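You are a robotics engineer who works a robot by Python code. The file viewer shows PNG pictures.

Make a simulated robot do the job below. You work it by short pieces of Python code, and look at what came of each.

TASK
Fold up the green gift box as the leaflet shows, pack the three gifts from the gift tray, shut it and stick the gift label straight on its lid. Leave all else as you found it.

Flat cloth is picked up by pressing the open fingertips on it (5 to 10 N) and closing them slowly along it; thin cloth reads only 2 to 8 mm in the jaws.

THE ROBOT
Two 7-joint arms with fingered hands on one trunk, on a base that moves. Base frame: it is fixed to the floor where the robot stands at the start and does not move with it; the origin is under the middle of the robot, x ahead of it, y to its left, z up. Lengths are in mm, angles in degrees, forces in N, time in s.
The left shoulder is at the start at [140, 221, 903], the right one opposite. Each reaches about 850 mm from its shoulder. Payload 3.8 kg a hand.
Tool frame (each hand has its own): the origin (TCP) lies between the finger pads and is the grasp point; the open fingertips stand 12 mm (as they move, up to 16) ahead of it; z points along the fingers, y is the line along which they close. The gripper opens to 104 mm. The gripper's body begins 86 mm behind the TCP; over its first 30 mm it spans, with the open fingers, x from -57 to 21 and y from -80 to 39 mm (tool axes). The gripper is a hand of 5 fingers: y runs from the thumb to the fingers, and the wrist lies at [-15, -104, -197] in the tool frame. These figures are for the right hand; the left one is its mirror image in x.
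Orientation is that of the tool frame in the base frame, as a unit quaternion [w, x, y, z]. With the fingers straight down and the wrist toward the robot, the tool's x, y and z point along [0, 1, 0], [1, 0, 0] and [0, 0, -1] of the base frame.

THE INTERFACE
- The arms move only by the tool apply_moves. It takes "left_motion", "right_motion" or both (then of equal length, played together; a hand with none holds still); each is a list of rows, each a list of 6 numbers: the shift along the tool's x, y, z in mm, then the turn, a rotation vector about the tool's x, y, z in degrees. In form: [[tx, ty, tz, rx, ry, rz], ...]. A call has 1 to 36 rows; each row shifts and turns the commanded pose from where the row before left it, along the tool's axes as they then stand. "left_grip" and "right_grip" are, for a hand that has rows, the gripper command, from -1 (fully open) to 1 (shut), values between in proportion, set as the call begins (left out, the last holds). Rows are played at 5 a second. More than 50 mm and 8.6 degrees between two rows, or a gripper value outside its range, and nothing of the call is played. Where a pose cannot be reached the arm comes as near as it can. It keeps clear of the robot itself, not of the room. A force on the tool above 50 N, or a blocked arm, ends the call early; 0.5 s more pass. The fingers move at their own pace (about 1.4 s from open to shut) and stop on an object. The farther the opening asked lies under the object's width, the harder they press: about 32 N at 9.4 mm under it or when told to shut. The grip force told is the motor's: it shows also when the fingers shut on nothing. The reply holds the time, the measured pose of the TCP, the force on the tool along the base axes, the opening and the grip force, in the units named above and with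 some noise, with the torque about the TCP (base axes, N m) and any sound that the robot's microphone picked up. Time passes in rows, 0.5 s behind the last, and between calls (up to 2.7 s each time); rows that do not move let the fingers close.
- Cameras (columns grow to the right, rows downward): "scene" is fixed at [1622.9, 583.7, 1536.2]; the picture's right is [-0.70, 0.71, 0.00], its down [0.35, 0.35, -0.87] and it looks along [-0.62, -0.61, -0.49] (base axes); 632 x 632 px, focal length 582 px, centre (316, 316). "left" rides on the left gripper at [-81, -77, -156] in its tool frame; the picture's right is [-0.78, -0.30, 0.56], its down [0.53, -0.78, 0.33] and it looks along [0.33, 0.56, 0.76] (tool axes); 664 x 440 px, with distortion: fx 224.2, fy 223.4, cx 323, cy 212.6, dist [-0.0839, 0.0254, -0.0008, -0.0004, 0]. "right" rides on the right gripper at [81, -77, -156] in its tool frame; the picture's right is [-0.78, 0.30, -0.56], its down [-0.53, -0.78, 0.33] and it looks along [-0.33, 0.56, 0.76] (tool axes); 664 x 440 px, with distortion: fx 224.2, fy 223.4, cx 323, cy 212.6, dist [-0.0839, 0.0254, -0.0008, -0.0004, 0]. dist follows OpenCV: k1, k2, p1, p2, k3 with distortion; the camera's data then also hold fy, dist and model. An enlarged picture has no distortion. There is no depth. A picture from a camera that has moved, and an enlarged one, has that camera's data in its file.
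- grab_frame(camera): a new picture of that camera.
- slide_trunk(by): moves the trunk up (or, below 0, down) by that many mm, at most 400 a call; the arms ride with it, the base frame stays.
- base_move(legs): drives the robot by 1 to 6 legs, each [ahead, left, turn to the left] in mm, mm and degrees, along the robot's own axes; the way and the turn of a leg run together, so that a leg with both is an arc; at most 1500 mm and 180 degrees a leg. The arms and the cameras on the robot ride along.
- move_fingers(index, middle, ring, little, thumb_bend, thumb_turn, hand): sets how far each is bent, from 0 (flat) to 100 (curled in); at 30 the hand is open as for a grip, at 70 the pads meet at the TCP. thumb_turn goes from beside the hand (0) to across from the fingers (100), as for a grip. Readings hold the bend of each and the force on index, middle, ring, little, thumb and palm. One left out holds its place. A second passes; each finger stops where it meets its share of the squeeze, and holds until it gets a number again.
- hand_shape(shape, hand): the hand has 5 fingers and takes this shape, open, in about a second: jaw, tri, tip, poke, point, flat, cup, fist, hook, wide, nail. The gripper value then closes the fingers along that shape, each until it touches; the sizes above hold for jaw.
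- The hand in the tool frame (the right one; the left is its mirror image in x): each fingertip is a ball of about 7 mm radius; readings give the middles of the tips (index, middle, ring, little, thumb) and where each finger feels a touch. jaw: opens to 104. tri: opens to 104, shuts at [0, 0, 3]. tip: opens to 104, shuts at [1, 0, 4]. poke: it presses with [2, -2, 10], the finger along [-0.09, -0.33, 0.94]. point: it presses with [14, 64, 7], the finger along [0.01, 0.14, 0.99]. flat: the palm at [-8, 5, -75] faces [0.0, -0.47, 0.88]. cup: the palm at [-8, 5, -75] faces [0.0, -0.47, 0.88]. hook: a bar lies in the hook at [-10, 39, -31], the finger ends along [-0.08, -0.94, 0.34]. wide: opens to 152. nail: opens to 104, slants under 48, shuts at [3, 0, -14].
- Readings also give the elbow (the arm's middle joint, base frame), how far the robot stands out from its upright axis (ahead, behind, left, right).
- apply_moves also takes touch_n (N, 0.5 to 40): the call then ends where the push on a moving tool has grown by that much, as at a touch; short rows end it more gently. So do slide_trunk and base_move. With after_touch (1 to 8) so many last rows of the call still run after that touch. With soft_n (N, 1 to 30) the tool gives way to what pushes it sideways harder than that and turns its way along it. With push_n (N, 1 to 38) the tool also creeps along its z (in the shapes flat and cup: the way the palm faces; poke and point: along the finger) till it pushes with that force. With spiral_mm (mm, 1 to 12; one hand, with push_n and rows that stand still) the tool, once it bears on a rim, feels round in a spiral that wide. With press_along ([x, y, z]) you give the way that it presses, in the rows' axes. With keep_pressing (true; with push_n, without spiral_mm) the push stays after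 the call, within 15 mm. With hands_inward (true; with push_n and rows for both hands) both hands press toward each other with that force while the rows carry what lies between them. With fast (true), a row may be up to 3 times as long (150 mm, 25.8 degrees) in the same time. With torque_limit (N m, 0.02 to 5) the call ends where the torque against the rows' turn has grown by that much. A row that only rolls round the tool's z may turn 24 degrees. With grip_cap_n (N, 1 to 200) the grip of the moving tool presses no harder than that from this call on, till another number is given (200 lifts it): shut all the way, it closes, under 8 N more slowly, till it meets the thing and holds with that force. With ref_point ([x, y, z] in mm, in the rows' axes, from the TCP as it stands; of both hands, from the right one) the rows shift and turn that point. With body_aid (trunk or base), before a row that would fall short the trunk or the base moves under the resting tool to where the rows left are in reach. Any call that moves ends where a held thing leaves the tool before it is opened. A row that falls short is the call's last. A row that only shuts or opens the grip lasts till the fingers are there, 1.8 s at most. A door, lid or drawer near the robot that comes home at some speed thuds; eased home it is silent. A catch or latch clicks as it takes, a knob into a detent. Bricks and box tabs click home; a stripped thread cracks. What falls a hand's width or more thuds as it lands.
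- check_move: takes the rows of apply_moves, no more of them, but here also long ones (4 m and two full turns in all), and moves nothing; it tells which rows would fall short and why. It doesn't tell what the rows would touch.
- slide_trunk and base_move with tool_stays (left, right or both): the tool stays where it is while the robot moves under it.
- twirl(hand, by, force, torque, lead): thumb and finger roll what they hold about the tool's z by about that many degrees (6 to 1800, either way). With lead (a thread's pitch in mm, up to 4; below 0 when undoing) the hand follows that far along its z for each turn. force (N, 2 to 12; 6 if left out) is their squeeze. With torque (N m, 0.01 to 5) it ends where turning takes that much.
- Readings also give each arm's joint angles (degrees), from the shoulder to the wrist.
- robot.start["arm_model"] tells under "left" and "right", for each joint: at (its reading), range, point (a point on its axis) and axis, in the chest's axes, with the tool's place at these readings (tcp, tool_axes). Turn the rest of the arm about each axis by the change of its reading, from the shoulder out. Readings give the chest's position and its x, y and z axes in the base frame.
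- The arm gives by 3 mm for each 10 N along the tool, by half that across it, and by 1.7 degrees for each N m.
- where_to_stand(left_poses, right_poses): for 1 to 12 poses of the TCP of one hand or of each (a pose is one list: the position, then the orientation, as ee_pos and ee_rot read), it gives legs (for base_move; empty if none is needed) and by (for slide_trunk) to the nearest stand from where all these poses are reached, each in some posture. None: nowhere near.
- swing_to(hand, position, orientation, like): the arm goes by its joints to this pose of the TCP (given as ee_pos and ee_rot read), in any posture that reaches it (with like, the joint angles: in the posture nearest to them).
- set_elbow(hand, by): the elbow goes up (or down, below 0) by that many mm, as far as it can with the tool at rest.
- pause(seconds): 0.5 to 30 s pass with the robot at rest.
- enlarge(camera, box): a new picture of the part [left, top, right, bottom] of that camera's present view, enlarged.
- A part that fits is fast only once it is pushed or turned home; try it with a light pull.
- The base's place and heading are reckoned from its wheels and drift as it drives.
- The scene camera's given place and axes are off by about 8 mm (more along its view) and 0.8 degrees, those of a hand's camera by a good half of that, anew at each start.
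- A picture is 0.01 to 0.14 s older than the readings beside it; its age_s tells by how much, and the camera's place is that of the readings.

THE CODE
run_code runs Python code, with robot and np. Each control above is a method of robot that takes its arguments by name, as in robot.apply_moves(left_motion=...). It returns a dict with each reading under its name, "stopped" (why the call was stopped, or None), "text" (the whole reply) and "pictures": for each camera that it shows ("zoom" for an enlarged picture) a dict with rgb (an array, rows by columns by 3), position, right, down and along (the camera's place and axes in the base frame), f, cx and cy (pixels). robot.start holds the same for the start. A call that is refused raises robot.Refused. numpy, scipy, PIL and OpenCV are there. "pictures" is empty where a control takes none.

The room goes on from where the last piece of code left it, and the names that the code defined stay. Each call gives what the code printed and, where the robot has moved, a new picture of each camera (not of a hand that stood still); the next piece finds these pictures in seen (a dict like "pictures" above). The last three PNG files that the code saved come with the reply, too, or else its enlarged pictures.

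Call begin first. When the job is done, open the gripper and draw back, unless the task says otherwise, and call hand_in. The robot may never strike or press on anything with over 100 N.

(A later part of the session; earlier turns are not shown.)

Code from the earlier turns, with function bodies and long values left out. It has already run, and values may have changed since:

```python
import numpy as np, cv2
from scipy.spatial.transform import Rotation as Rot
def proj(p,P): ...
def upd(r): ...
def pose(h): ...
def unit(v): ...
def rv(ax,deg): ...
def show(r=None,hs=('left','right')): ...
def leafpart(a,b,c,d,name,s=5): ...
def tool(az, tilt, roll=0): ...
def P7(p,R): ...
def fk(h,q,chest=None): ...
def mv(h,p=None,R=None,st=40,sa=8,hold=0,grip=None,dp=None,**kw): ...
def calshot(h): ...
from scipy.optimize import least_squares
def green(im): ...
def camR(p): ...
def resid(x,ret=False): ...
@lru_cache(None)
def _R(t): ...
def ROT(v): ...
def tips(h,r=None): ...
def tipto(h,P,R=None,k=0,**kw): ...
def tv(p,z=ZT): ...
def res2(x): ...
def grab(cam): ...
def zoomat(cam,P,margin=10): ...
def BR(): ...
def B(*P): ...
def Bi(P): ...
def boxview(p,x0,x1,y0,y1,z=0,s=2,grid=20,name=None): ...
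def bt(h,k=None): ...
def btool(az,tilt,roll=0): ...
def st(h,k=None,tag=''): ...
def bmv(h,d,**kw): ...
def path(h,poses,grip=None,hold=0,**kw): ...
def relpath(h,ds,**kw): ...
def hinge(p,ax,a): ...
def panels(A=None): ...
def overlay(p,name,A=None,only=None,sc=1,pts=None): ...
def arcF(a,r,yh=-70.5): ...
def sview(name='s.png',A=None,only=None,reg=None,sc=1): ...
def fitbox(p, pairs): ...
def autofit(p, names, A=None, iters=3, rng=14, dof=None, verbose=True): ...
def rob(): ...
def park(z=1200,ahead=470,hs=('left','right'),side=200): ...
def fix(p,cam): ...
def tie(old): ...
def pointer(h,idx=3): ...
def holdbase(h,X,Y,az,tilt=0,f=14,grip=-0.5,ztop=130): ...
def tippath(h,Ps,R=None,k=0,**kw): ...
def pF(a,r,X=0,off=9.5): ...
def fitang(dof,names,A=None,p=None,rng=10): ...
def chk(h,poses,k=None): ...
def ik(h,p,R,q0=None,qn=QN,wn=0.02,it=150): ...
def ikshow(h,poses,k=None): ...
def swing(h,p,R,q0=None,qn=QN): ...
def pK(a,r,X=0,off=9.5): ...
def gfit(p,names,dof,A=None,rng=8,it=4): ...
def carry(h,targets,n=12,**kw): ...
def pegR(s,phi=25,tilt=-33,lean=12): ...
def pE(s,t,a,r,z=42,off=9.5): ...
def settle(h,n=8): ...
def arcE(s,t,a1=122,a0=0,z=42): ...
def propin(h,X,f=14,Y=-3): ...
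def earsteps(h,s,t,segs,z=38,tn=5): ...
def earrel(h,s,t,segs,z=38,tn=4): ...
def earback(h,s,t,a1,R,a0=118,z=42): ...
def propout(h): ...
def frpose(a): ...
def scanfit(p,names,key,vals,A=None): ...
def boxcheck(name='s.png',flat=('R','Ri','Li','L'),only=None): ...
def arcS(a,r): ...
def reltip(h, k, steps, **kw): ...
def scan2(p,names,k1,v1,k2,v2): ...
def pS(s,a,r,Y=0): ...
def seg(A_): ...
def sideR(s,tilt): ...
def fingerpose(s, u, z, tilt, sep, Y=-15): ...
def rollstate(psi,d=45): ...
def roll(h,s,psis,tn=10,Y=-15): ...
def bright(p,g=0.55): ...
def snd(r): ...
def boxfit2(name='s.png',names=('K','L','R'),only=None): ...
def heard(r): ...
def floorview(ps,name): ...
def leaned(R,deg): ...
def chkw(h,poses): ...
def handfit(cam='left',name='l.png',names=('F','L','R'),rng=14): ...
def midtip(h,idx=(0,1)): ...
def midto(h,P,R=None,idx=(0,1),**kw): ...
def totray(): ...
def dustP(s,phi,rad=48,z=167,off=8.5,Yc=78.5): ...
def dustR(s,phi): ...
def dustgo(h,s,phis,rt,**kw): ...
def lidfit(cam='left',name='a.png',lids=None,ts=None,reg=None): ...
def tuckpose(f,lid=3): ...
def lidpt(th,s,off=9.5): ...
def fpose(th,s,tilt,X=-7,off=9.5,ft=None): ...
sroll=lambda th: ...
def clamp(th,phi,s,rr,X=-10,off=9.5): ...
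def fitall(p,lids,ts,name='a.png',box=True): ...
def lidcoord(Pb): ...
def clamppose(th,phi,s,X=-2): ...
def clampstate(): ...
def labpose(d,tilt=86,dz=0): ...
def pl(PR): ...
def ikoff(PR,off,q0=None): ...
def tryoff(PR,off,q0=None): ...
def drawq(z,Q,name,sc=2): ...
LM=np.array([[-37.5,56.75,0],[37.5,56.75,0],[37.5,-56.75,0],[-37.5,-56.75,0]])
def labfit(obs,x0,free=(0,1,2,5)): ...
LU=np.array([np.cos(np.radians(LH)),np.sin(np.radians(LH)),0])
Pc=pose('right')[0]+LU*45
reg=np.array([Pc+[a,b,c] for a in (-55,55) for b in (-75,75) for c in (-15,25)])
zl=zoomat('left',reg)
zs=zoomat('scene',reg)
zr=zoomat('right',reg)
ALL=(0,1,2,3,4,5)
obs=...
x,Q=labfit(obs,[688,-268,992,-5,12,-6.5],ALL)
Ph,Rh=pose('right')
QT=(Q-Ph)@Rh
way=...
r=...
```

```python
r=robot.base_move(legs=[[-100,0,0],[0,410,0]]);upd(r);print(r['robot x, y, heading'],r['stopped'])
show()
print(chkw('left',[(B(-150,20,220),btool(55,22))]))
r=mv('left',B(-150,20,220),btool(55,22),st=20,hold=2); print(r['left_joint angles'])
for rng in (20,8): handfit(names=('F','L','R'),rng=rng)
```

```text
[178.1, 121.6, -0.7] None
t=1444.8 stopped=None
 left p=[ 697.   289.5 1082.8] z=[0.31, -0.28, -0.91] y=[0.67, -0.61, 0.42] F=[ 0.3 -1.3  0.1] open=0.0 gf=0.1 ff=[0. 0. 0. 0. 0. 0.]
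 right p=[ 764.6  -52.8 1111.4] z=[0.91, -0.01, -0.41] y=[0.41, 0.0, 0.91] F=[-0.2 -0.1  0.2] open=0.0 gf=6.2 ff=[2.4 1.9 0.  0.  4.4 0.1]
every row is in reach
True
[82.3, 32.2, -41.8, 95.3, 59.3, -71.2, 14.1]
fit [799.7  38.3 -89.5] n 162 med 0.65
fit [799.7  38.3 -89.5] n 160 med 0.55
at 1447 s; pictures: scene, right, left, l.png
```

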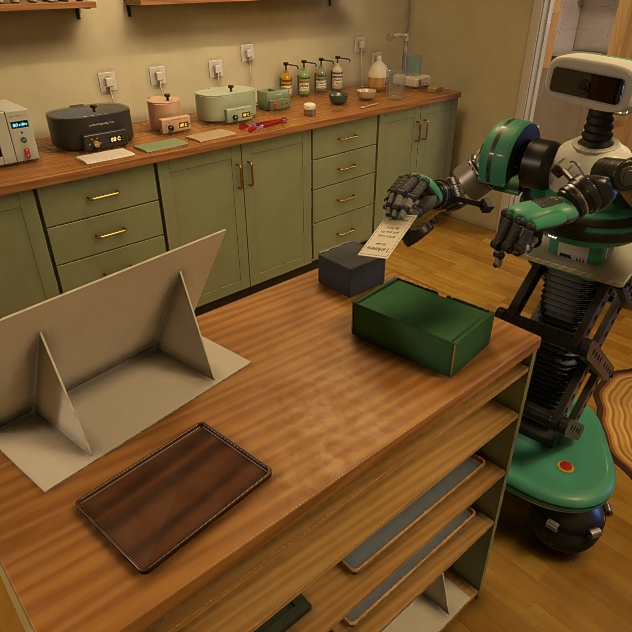

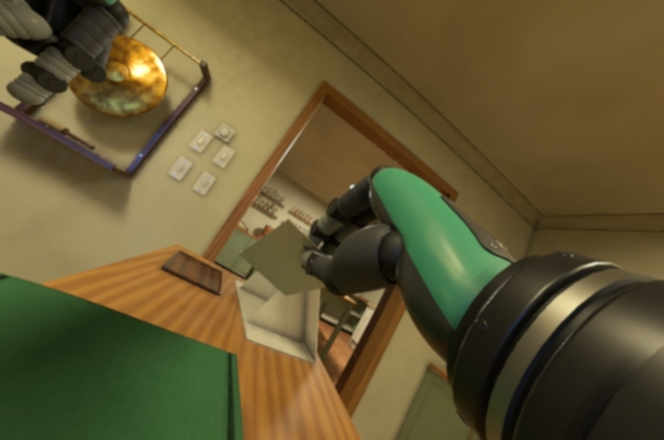

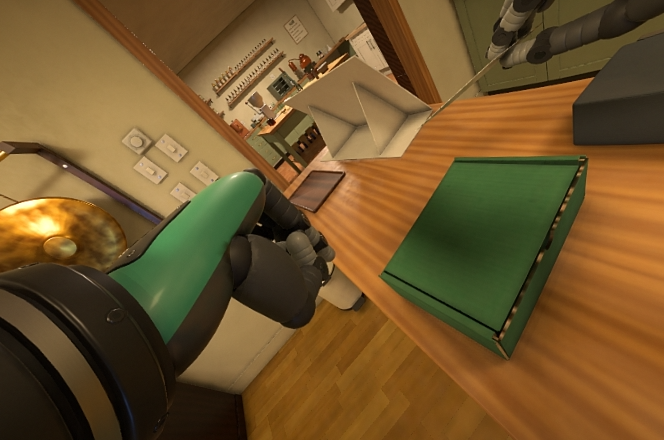

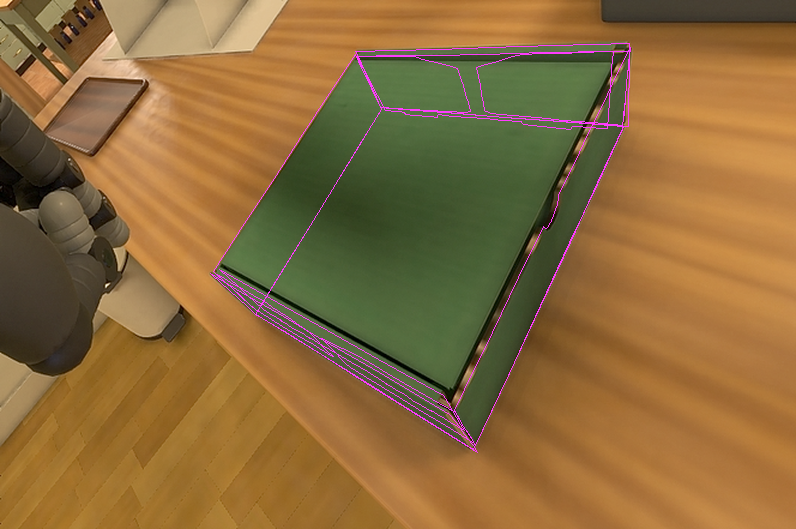

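```python
def labframe(Q):
    c=Q.mean(0); ex=unit(Q[1]+Q[2]-Q[0]-Q[3]); ey=unit(Q[0]+Q[1]-Q[2]-Q[3]); ey=unit(ey-ex*(ex@ey))
    return (Q[0]+Q[1])/2, np.array([ex,ey,np.cross(ex,ey)]).T
TOPT,RLT=labframe(QT)
def holdlab(X,Y,zz,al=19,yaw=0,roll=0):
    RL=BR()@rv(np.array([0,0,1.]),yaw)@rv(np.array([1.,0,0]),-al)@rv(np.array([0,1.,0]),roll)
    R=RL@RLT.T
    return (B(X,Y,zz)-R@TOPT,R)
print(Bi(holdlab(20,57.5,73)[0]))
print(chkw('right',[holdlab(20,57.5,150),holdlab(20,57.5,98),holdlab(20,57.5,73),holdlab(20,20,73)]))
r=mv('right',*holdlab(20,57.5,150),st=15,sa=4)
r=mv('right',*holdlab(20,57.5,98),st=8,hold=4)
show(); print(r['right_joint angles'],r['right_elbow'],r['right_fingertips'])
breg=np.array([B(a,b,c) for a in (-120,120) for b in (-80,80) for c in (55,125)])
zs=zoomat('scene',breg); zl=zoomat('left',breg)
Ph,Rh=pose('right'); Qp=Ph+QT@Rh.T
drawq(zs,[],'a.png'); drawq(zl,Qp,'b.png')
zr=zoomat('right',np.array(list(Qp)+[B(-115,-75,73),B(115,-75,73),B(-115,75,73)])); drawq(zr,Qp,'c.png')
```

```text
[ 18.5 -43.9 109.1]
every row is in reach
True
t=1450.9 stopped=None
 left p=[ 812.4  183.2 1103.8] z=[0.31, -0.21, -0.93] y=[0.76, -0.53, 0.37] F=[ 0.2 -0.9 -0.2] open=0.0 gf=0.0 ff=[0.  0.  0.  0.  0.1 0. ]
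 right p=[ 755.    20.3 1016.5] z=[0.95, -0.02, -0.3] y=[0.3, 0.23, 0.93] F=[-1.1  0.9 -0.3] open=0.0 gf=6.2 ff=[2.6 2.  0.2 0.  4.7 0.1]
[25.9, 33.0, -35.8, 126.1, -52.0, -41.0, 61.0] [328.4, -243.1, 873.9] [[6.1, 5.1, 3.3], [-9.6, 1.9, 3.7], [-28.0, -0.4, 0.4], [-42.6, 1.6, -12.9], [-0.1, -7.0, 1.5]]
at 1451 s; pictures: scene, right, a.png, b.png, c.png
```

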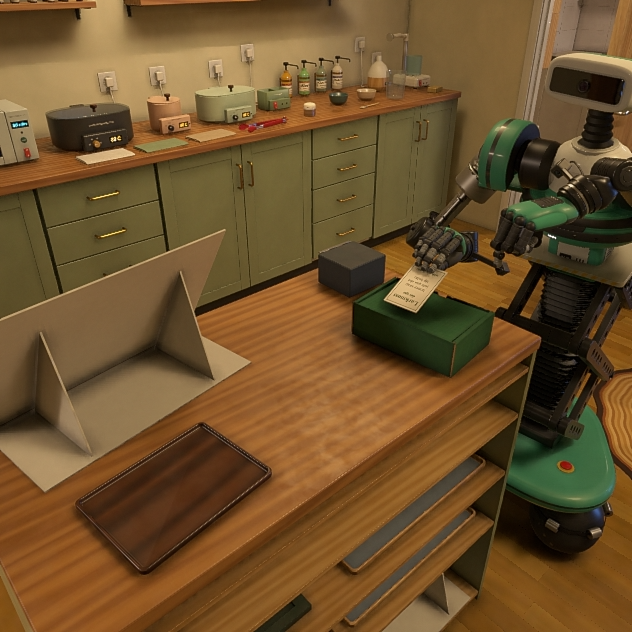

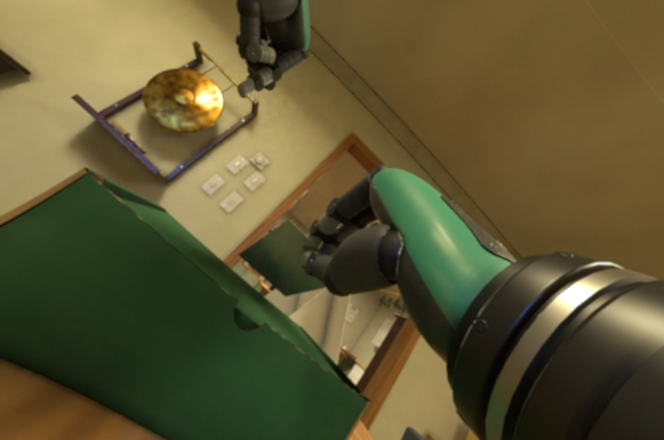

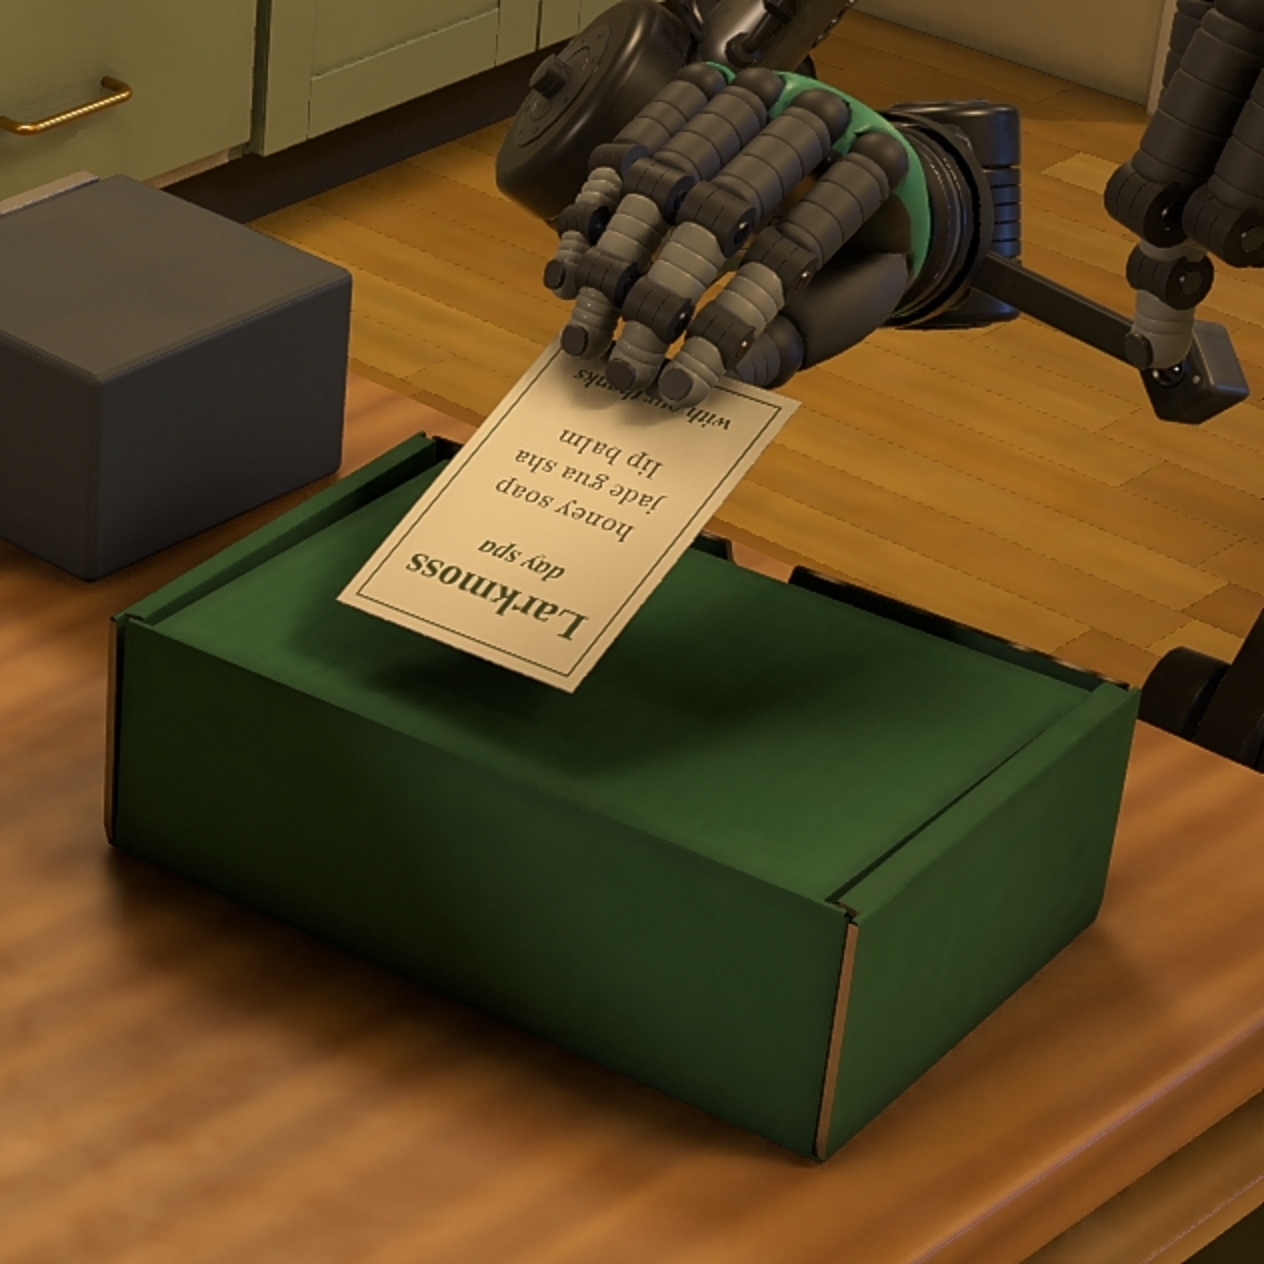

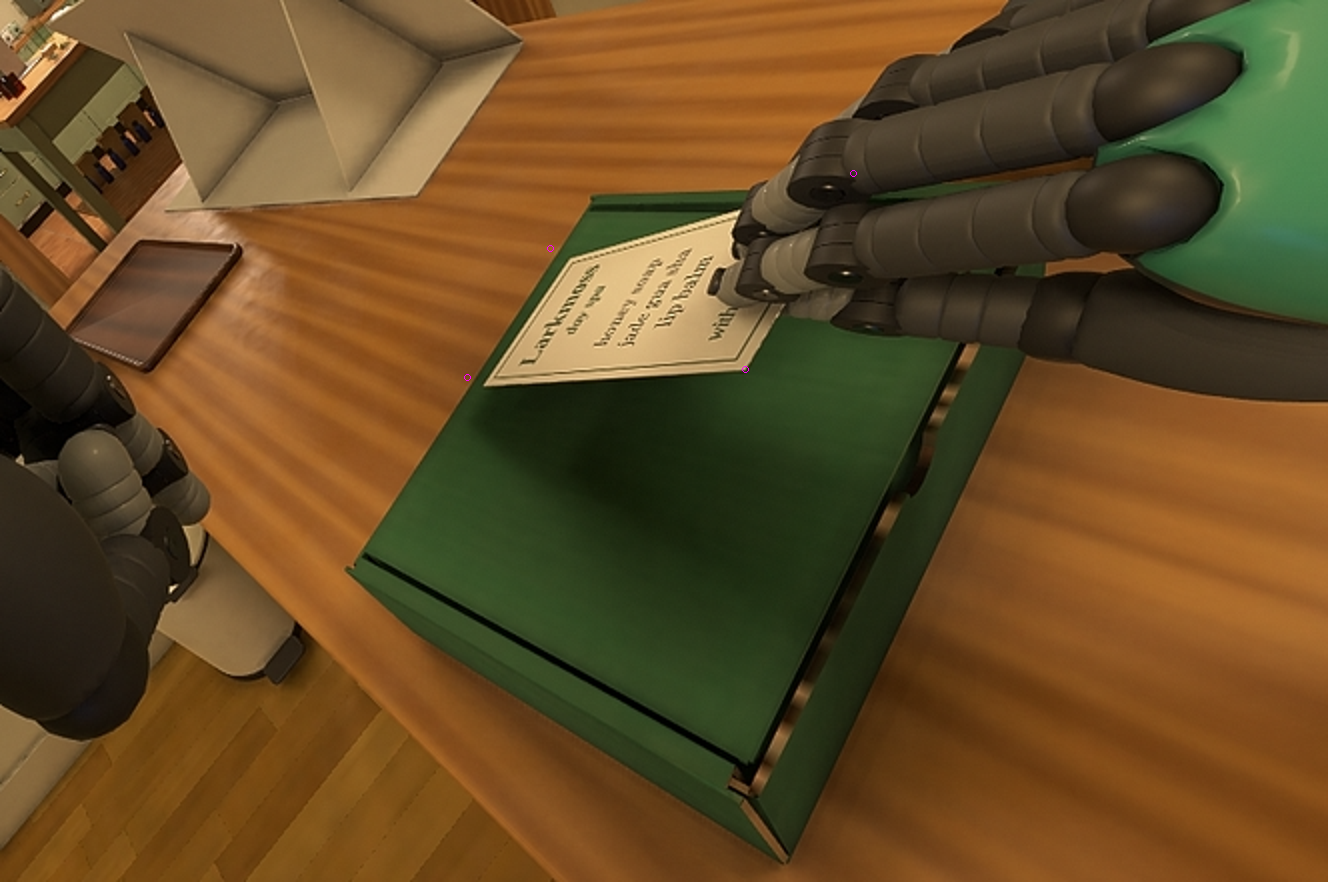

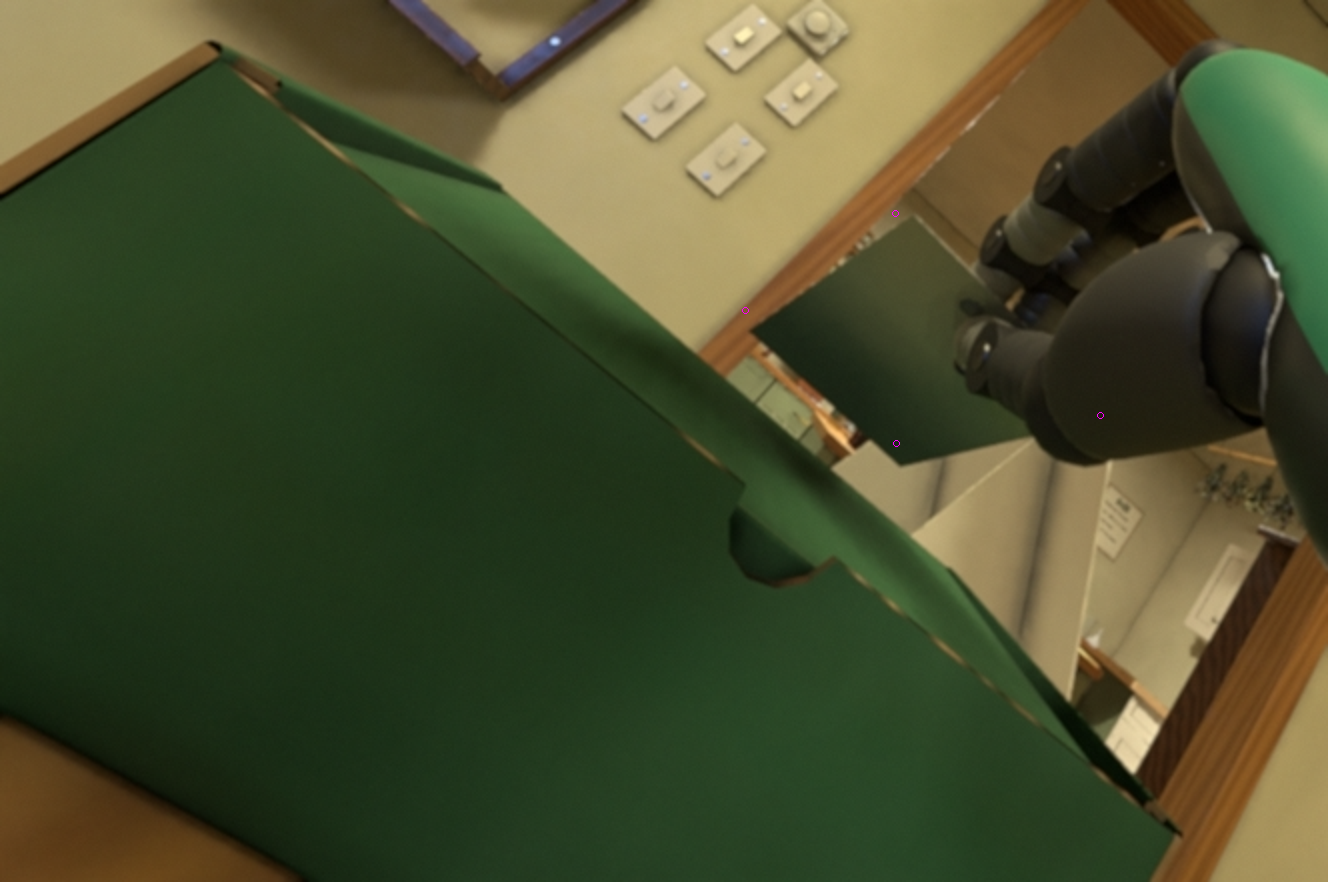

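```python
def relfit(bobs,lobs,x0,verbose=True):
    cams=[]
    for z,_,_ in bobs+lobs:
        if not any(z is c for c in cams): cams.append(z)
    idx=lambda z:[i for i,c in enumerate(cams) if c is z][0]
    def lpts(x): return x[:3]+(Rot.from_rotvec(np.radians([0,0,x[5]])).as_matrix()@Rot.from_euler('xy',x[3:5],degrees=True).as_matrix()@LM.T).T
    def W(v,z,q):
        o=v[9+4*idx(z):13+4*idx(z)]
        return B(*(rv(np.array([0,0,1.]),o[3])@q+o[:3]))
    def res(v):
        out=[]; Q=lpts(v[:6]); w,l,h=v[6:9]
        for z,sg,uv in bobs:
            P=W(v,z,np.array([sg[0]*w,sg[1]*l,h if sg[2] else -2.]))
            out+=list((np.array(proj(z,P)).ravel()[:2]-np.array(uv)/2)*np.linalg.norm(P-z['position'])/z['f'])
        for z,i,uv in lobs:
            P=W(v,z,Q[i]); out+=list((np.array(proj(z,P)).ravel()[:2]-np.array(uv)/2)*np.linalg.norm(P-z['position'])/z['f'])
        out+=list((v[6:9]-[117,75.5,74])*0.3)+list(v[9:]*0.08)
        return out
    s=least_squares(res,np.r_[x0,117,75.5,74,np.zeros(4*len(cams))]); v=s.x
    Q=lpts(v[:6])
    if verbose:
        print('label',v[:6].round(1),'dims',v[6:9].round(1),'cams',v[9:].round(1)); print('res',np.round(s.fun[:2*(len(bobs)+len(lobs))],1)); print(Q.round(1),'top mid',((Q[0]+Q[1])/2).round(1))
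    return v,Q
bobs=[(zs,(1,1,1),(111,618)),(zs,(1,-1,1),(421,431)),(zs,(-1,1,1),(858,924)),(zs,(-1,-1,1),(1141,689)),(zs,(-1,1,0),(822,1160)),(zs,(-1,-1,0),(1098,918)),
      (zl,(-1,1,1),(346,570)),(zl,(1,1,1),(591,196)),(zl,(-1,-1,1),(743,799)),(zl,(-1,-1,0),(783,863))]
lobs=[(zs,0,(573,692)),(zs,1,(337,600)),(zs,3,(801,403)),(zl,0,(483,386)),(zl,1,(571,258)),(zl,3,(742,373))]
v,Qb=relfit(bobs,lobs,[20,4,116,-19,0,0])
print(np.array([Bi(q) for q in Qp]).round(1))
```

```text
label [ 19.2  -0.2 110.6 -23.3   0.4  -1.4] dims [115.8  74.6  70.6] cams [ 2.5 -7.2  0.5  0.4  1.7  1.8 -0.8 -0. ]
res [ 0.1  0.  -0.1  0.2 -0.1 -0.1 -0.5  0.1  0.4  0.6  0.3 -0.6  0.4 -0.4 -0.1 -0.2 -1.8  0.3  1.5  0.  -0.8  0.1  0.  -0.3  0.7 -0.1  0.3 -0.2 -0.4
  0.7  0.2 -0.3]
[[-17.2  52.9  88.4]
 [ 57.8  51.   87.9]
 [ 55.5 -53.2 132.8]
 [-19.4 -51.4 133.3]] top mid [20.3 52.  88.2]
[[-18.8  56.3  97.5]
 [ 56.2  56.6  97.6]
 [ 56.6 -50.6 135. ]
 [-18.4 -50.8 135. ]]
at 1451 s; pictures: none, as the robot has not moved
```

```python
Ph,Rh=pose('right')
QT=(np.array([B(*(q+[0,0,2.7])) for q in Qb])-Ph)@Rh; print(QT.round(1))
TOPT,RLT=labframe(QT)
r=mv('right',*holdlab(20,57.5,85,21),st=3,sa=1,hold=1)
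r=mv('right',*holdlab(20,57.5,75,21),st=2,hold=4,touch_n=3); print(r['stopped'])
show(hs=('right',)); Ph,Rh=pose('right'); print(np.array([Bi(q) for q in Ph+QT@Rh.T]).round(1))
zs=zoomat('scene',breg); zl=zoomat('left',breg)
drawq(zs,[],'a.png'); drawq(zl,[],'b.png')
```

```text
[[ 39.9  -2.6 104.9]
 [-32.8 -20.6 105.8]
 [-36.9  -9.9  -7.1]
 [ 35.8   8.2  -8.1]]
None
t=1454.2 stopped=None
 right p=[758.7  18.1 996.1] z=[0.97, -0.01, -0.26] y=[0.25, 0.24, 0.94] F=[ 0.3 -0.1  0.6] open=0.0 gf=5.9 ff=[2.6 1.9 0.2 0.1 4.6 0. ]
[[-16.8  57.5  74.5]
 [ 58.2  57.3  74.7]
 [ 57.9 -48.7 115.1]
 [-17.1 -48.6 115. ]]
at 1454 s; pictures: scene, right, a.png, b.png
```

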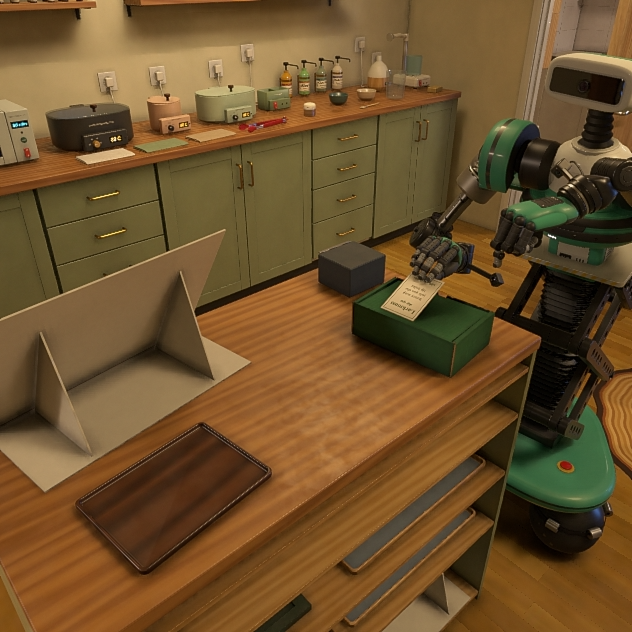

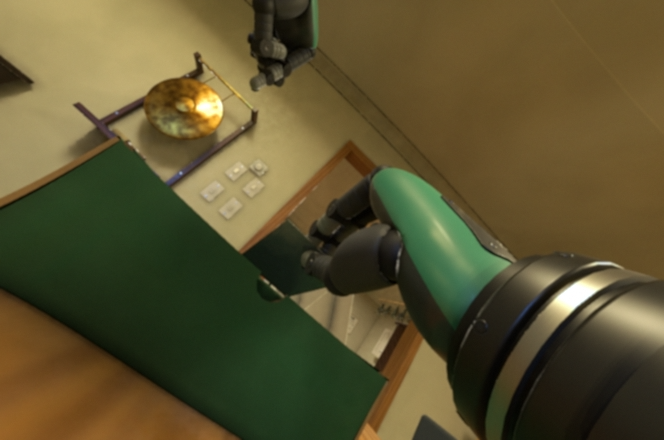

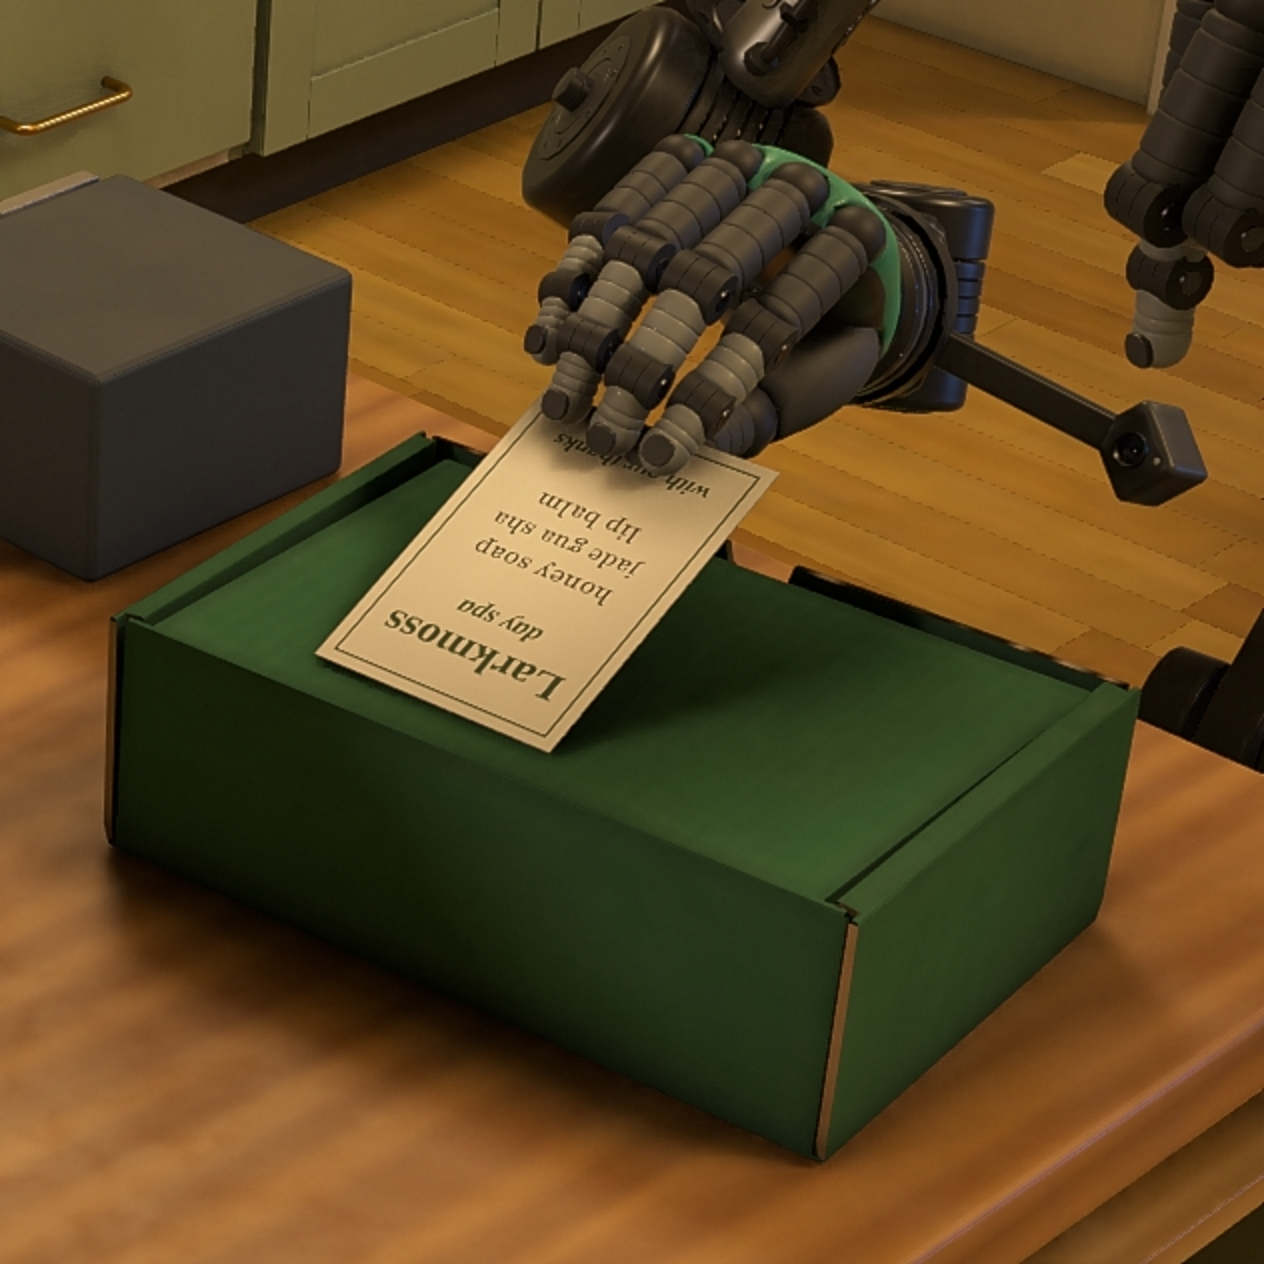

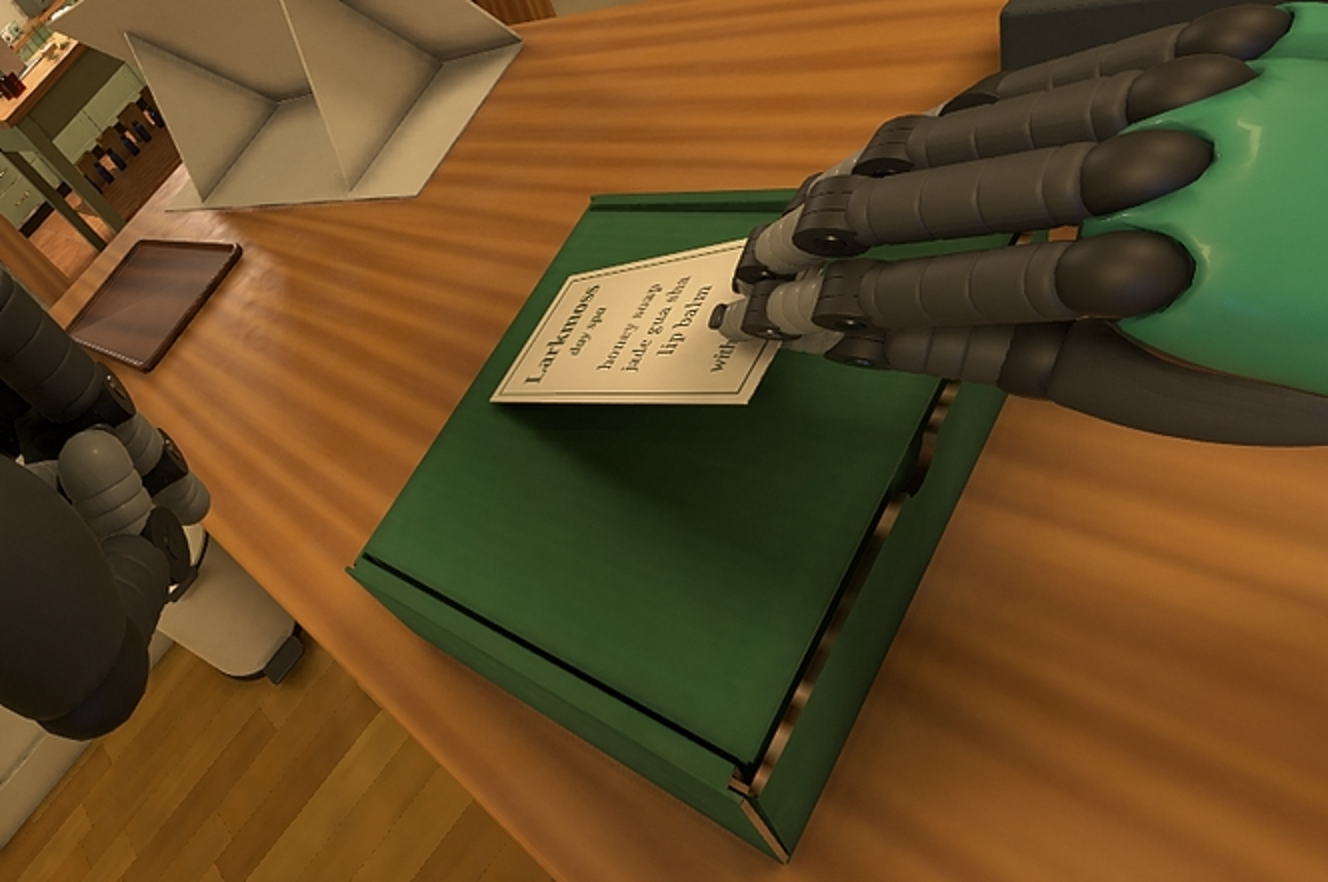

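```python
bobs=[((zs if i<6 else zl),sg,uv) for i,(_,sg,uv) in enumerate(bobs)]
lobs=[(zs,0,(552,752)),(zs,1,(315,655)),(zs,3,(779,473)),(zl,0,(490,402)),(zl,1,(570,277)),(zl,3,(747,404))]
v,Qb=relfit(bobs,lobs,[20,4,96,-21,0,0])
def pinR(az=45,tilt=15,lean=20):
    R=btool(az,tilt); ax=BR()@np.array([np.cos(np.radians(az)),np.sin(np.radians(az)),0])
    return rv(ax,-lean)@R
RP=pinR(); print((BR().T@RP).round(2))
print('left cam in box',Bi(B(20,52,82)+RP@np.array([-81,-77,-156.])).round(0),'wrist',Bi(B(20,52,82)+RP@np.array([15,-104,-197.])).round(0))
print(chk('left',[((-20,70,140),RP),((20,53,105),RP),((20,53,80),RP)],0))
```

```text
label [ 21.2   4.6  92.7 -21.1  -0.7  -0.4] dims [115.9  74.6  70.6] cams [ 2.7 -7.5  0.3  0.3  1.8  1.9 -0.9 -0. ]
res [ 0.1 -0.1 -0.   0.2 -0.1 -0.1 -0.4  0.2  0.4  0.6  0.3 -0.6  0.4 -0.4 -0.1 -0.2 -1.8  0.3  1.5 -0.1 -0.8  0.1  0.2 -0.1  0.4 -0.2  0.1 -0.1 -0.3
  0.4  0.2 -0. ]
[[-15.7  57.8  71.9]
 [ 59.3  57.3  72.7]
 [ 58.1 -48.6 113.6]
 [-16.8 -48.1 112.7]] top mid [21.8 57.6 72.3]
[[-0.7  0.6  0.4]
 [ 0.7  0.8 -0.1]
 [-0.3  0.2 -0.9]]
left cam in box [-39. -51. 233.] wrist [-137.   -6.  230.]
every row is in reach
None
at 1454 s; pictures: scene
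```

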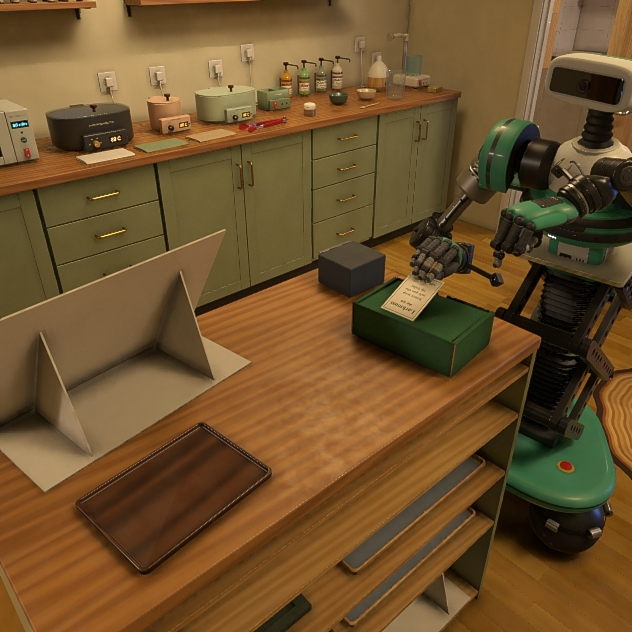

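```python
r=mv('right',*holdlab(18.5,57.5,69.5,21,yaw=0.4),st=2,hold=3,touch_n=3); print(r['stopped'])
Ph,Rh=pose('right'); print(np.array([Bi(q) for q in Ph+QT@Rh.T]).round(1))
zs=zoomat('scene',breg); zl=zoomat('left',breg)
drawq(zs,[],'a.png'); drawq(zl,[],'b.png')
r=tipto('left',B(-30,70,150),RP,k=0,st=15)
r=tipto('left',B(22,54,98),RP,k=0,st=7,hold=3,touch_n=3); print(r['stopped'])
show(); print(Bi(tips('left')[0]))
z3=zoomat('scene',breg); drawq(z3,[],'c.png')
```

```text
None
[[-18.6  57.9  70.6]
 [ 56.4  58.2  70.5]
 [ 56.8 -47.9 110.9]
 [-18.2 -48.2 110.9]]
None
t=1462.6 stopped=None
 left p=[854.9  20.7 983.6] z=[-0.05, -0.42, -0.91] y=[0.75, -0.61, 0.24] F=[ 0.1 -0.1 -0.1] open=0.0 gf=0.1 ff=[0.1 0.  0.  0.  0.1 0. ]
 right p=[759.4  19.2 992. ] z=[0.97, -0.0, -0.26] y=[0.25, 0.24, 0.94] F=[ 0.1 -1.  -0.3] open=0.0 gf=6.2 ff=[2.3 1.7 0.  0.  4.1 0. ]
[21.2 53.5 99. ]
at 1463 s; pictures: scene, right, left, a.png, b.png, c.png
```

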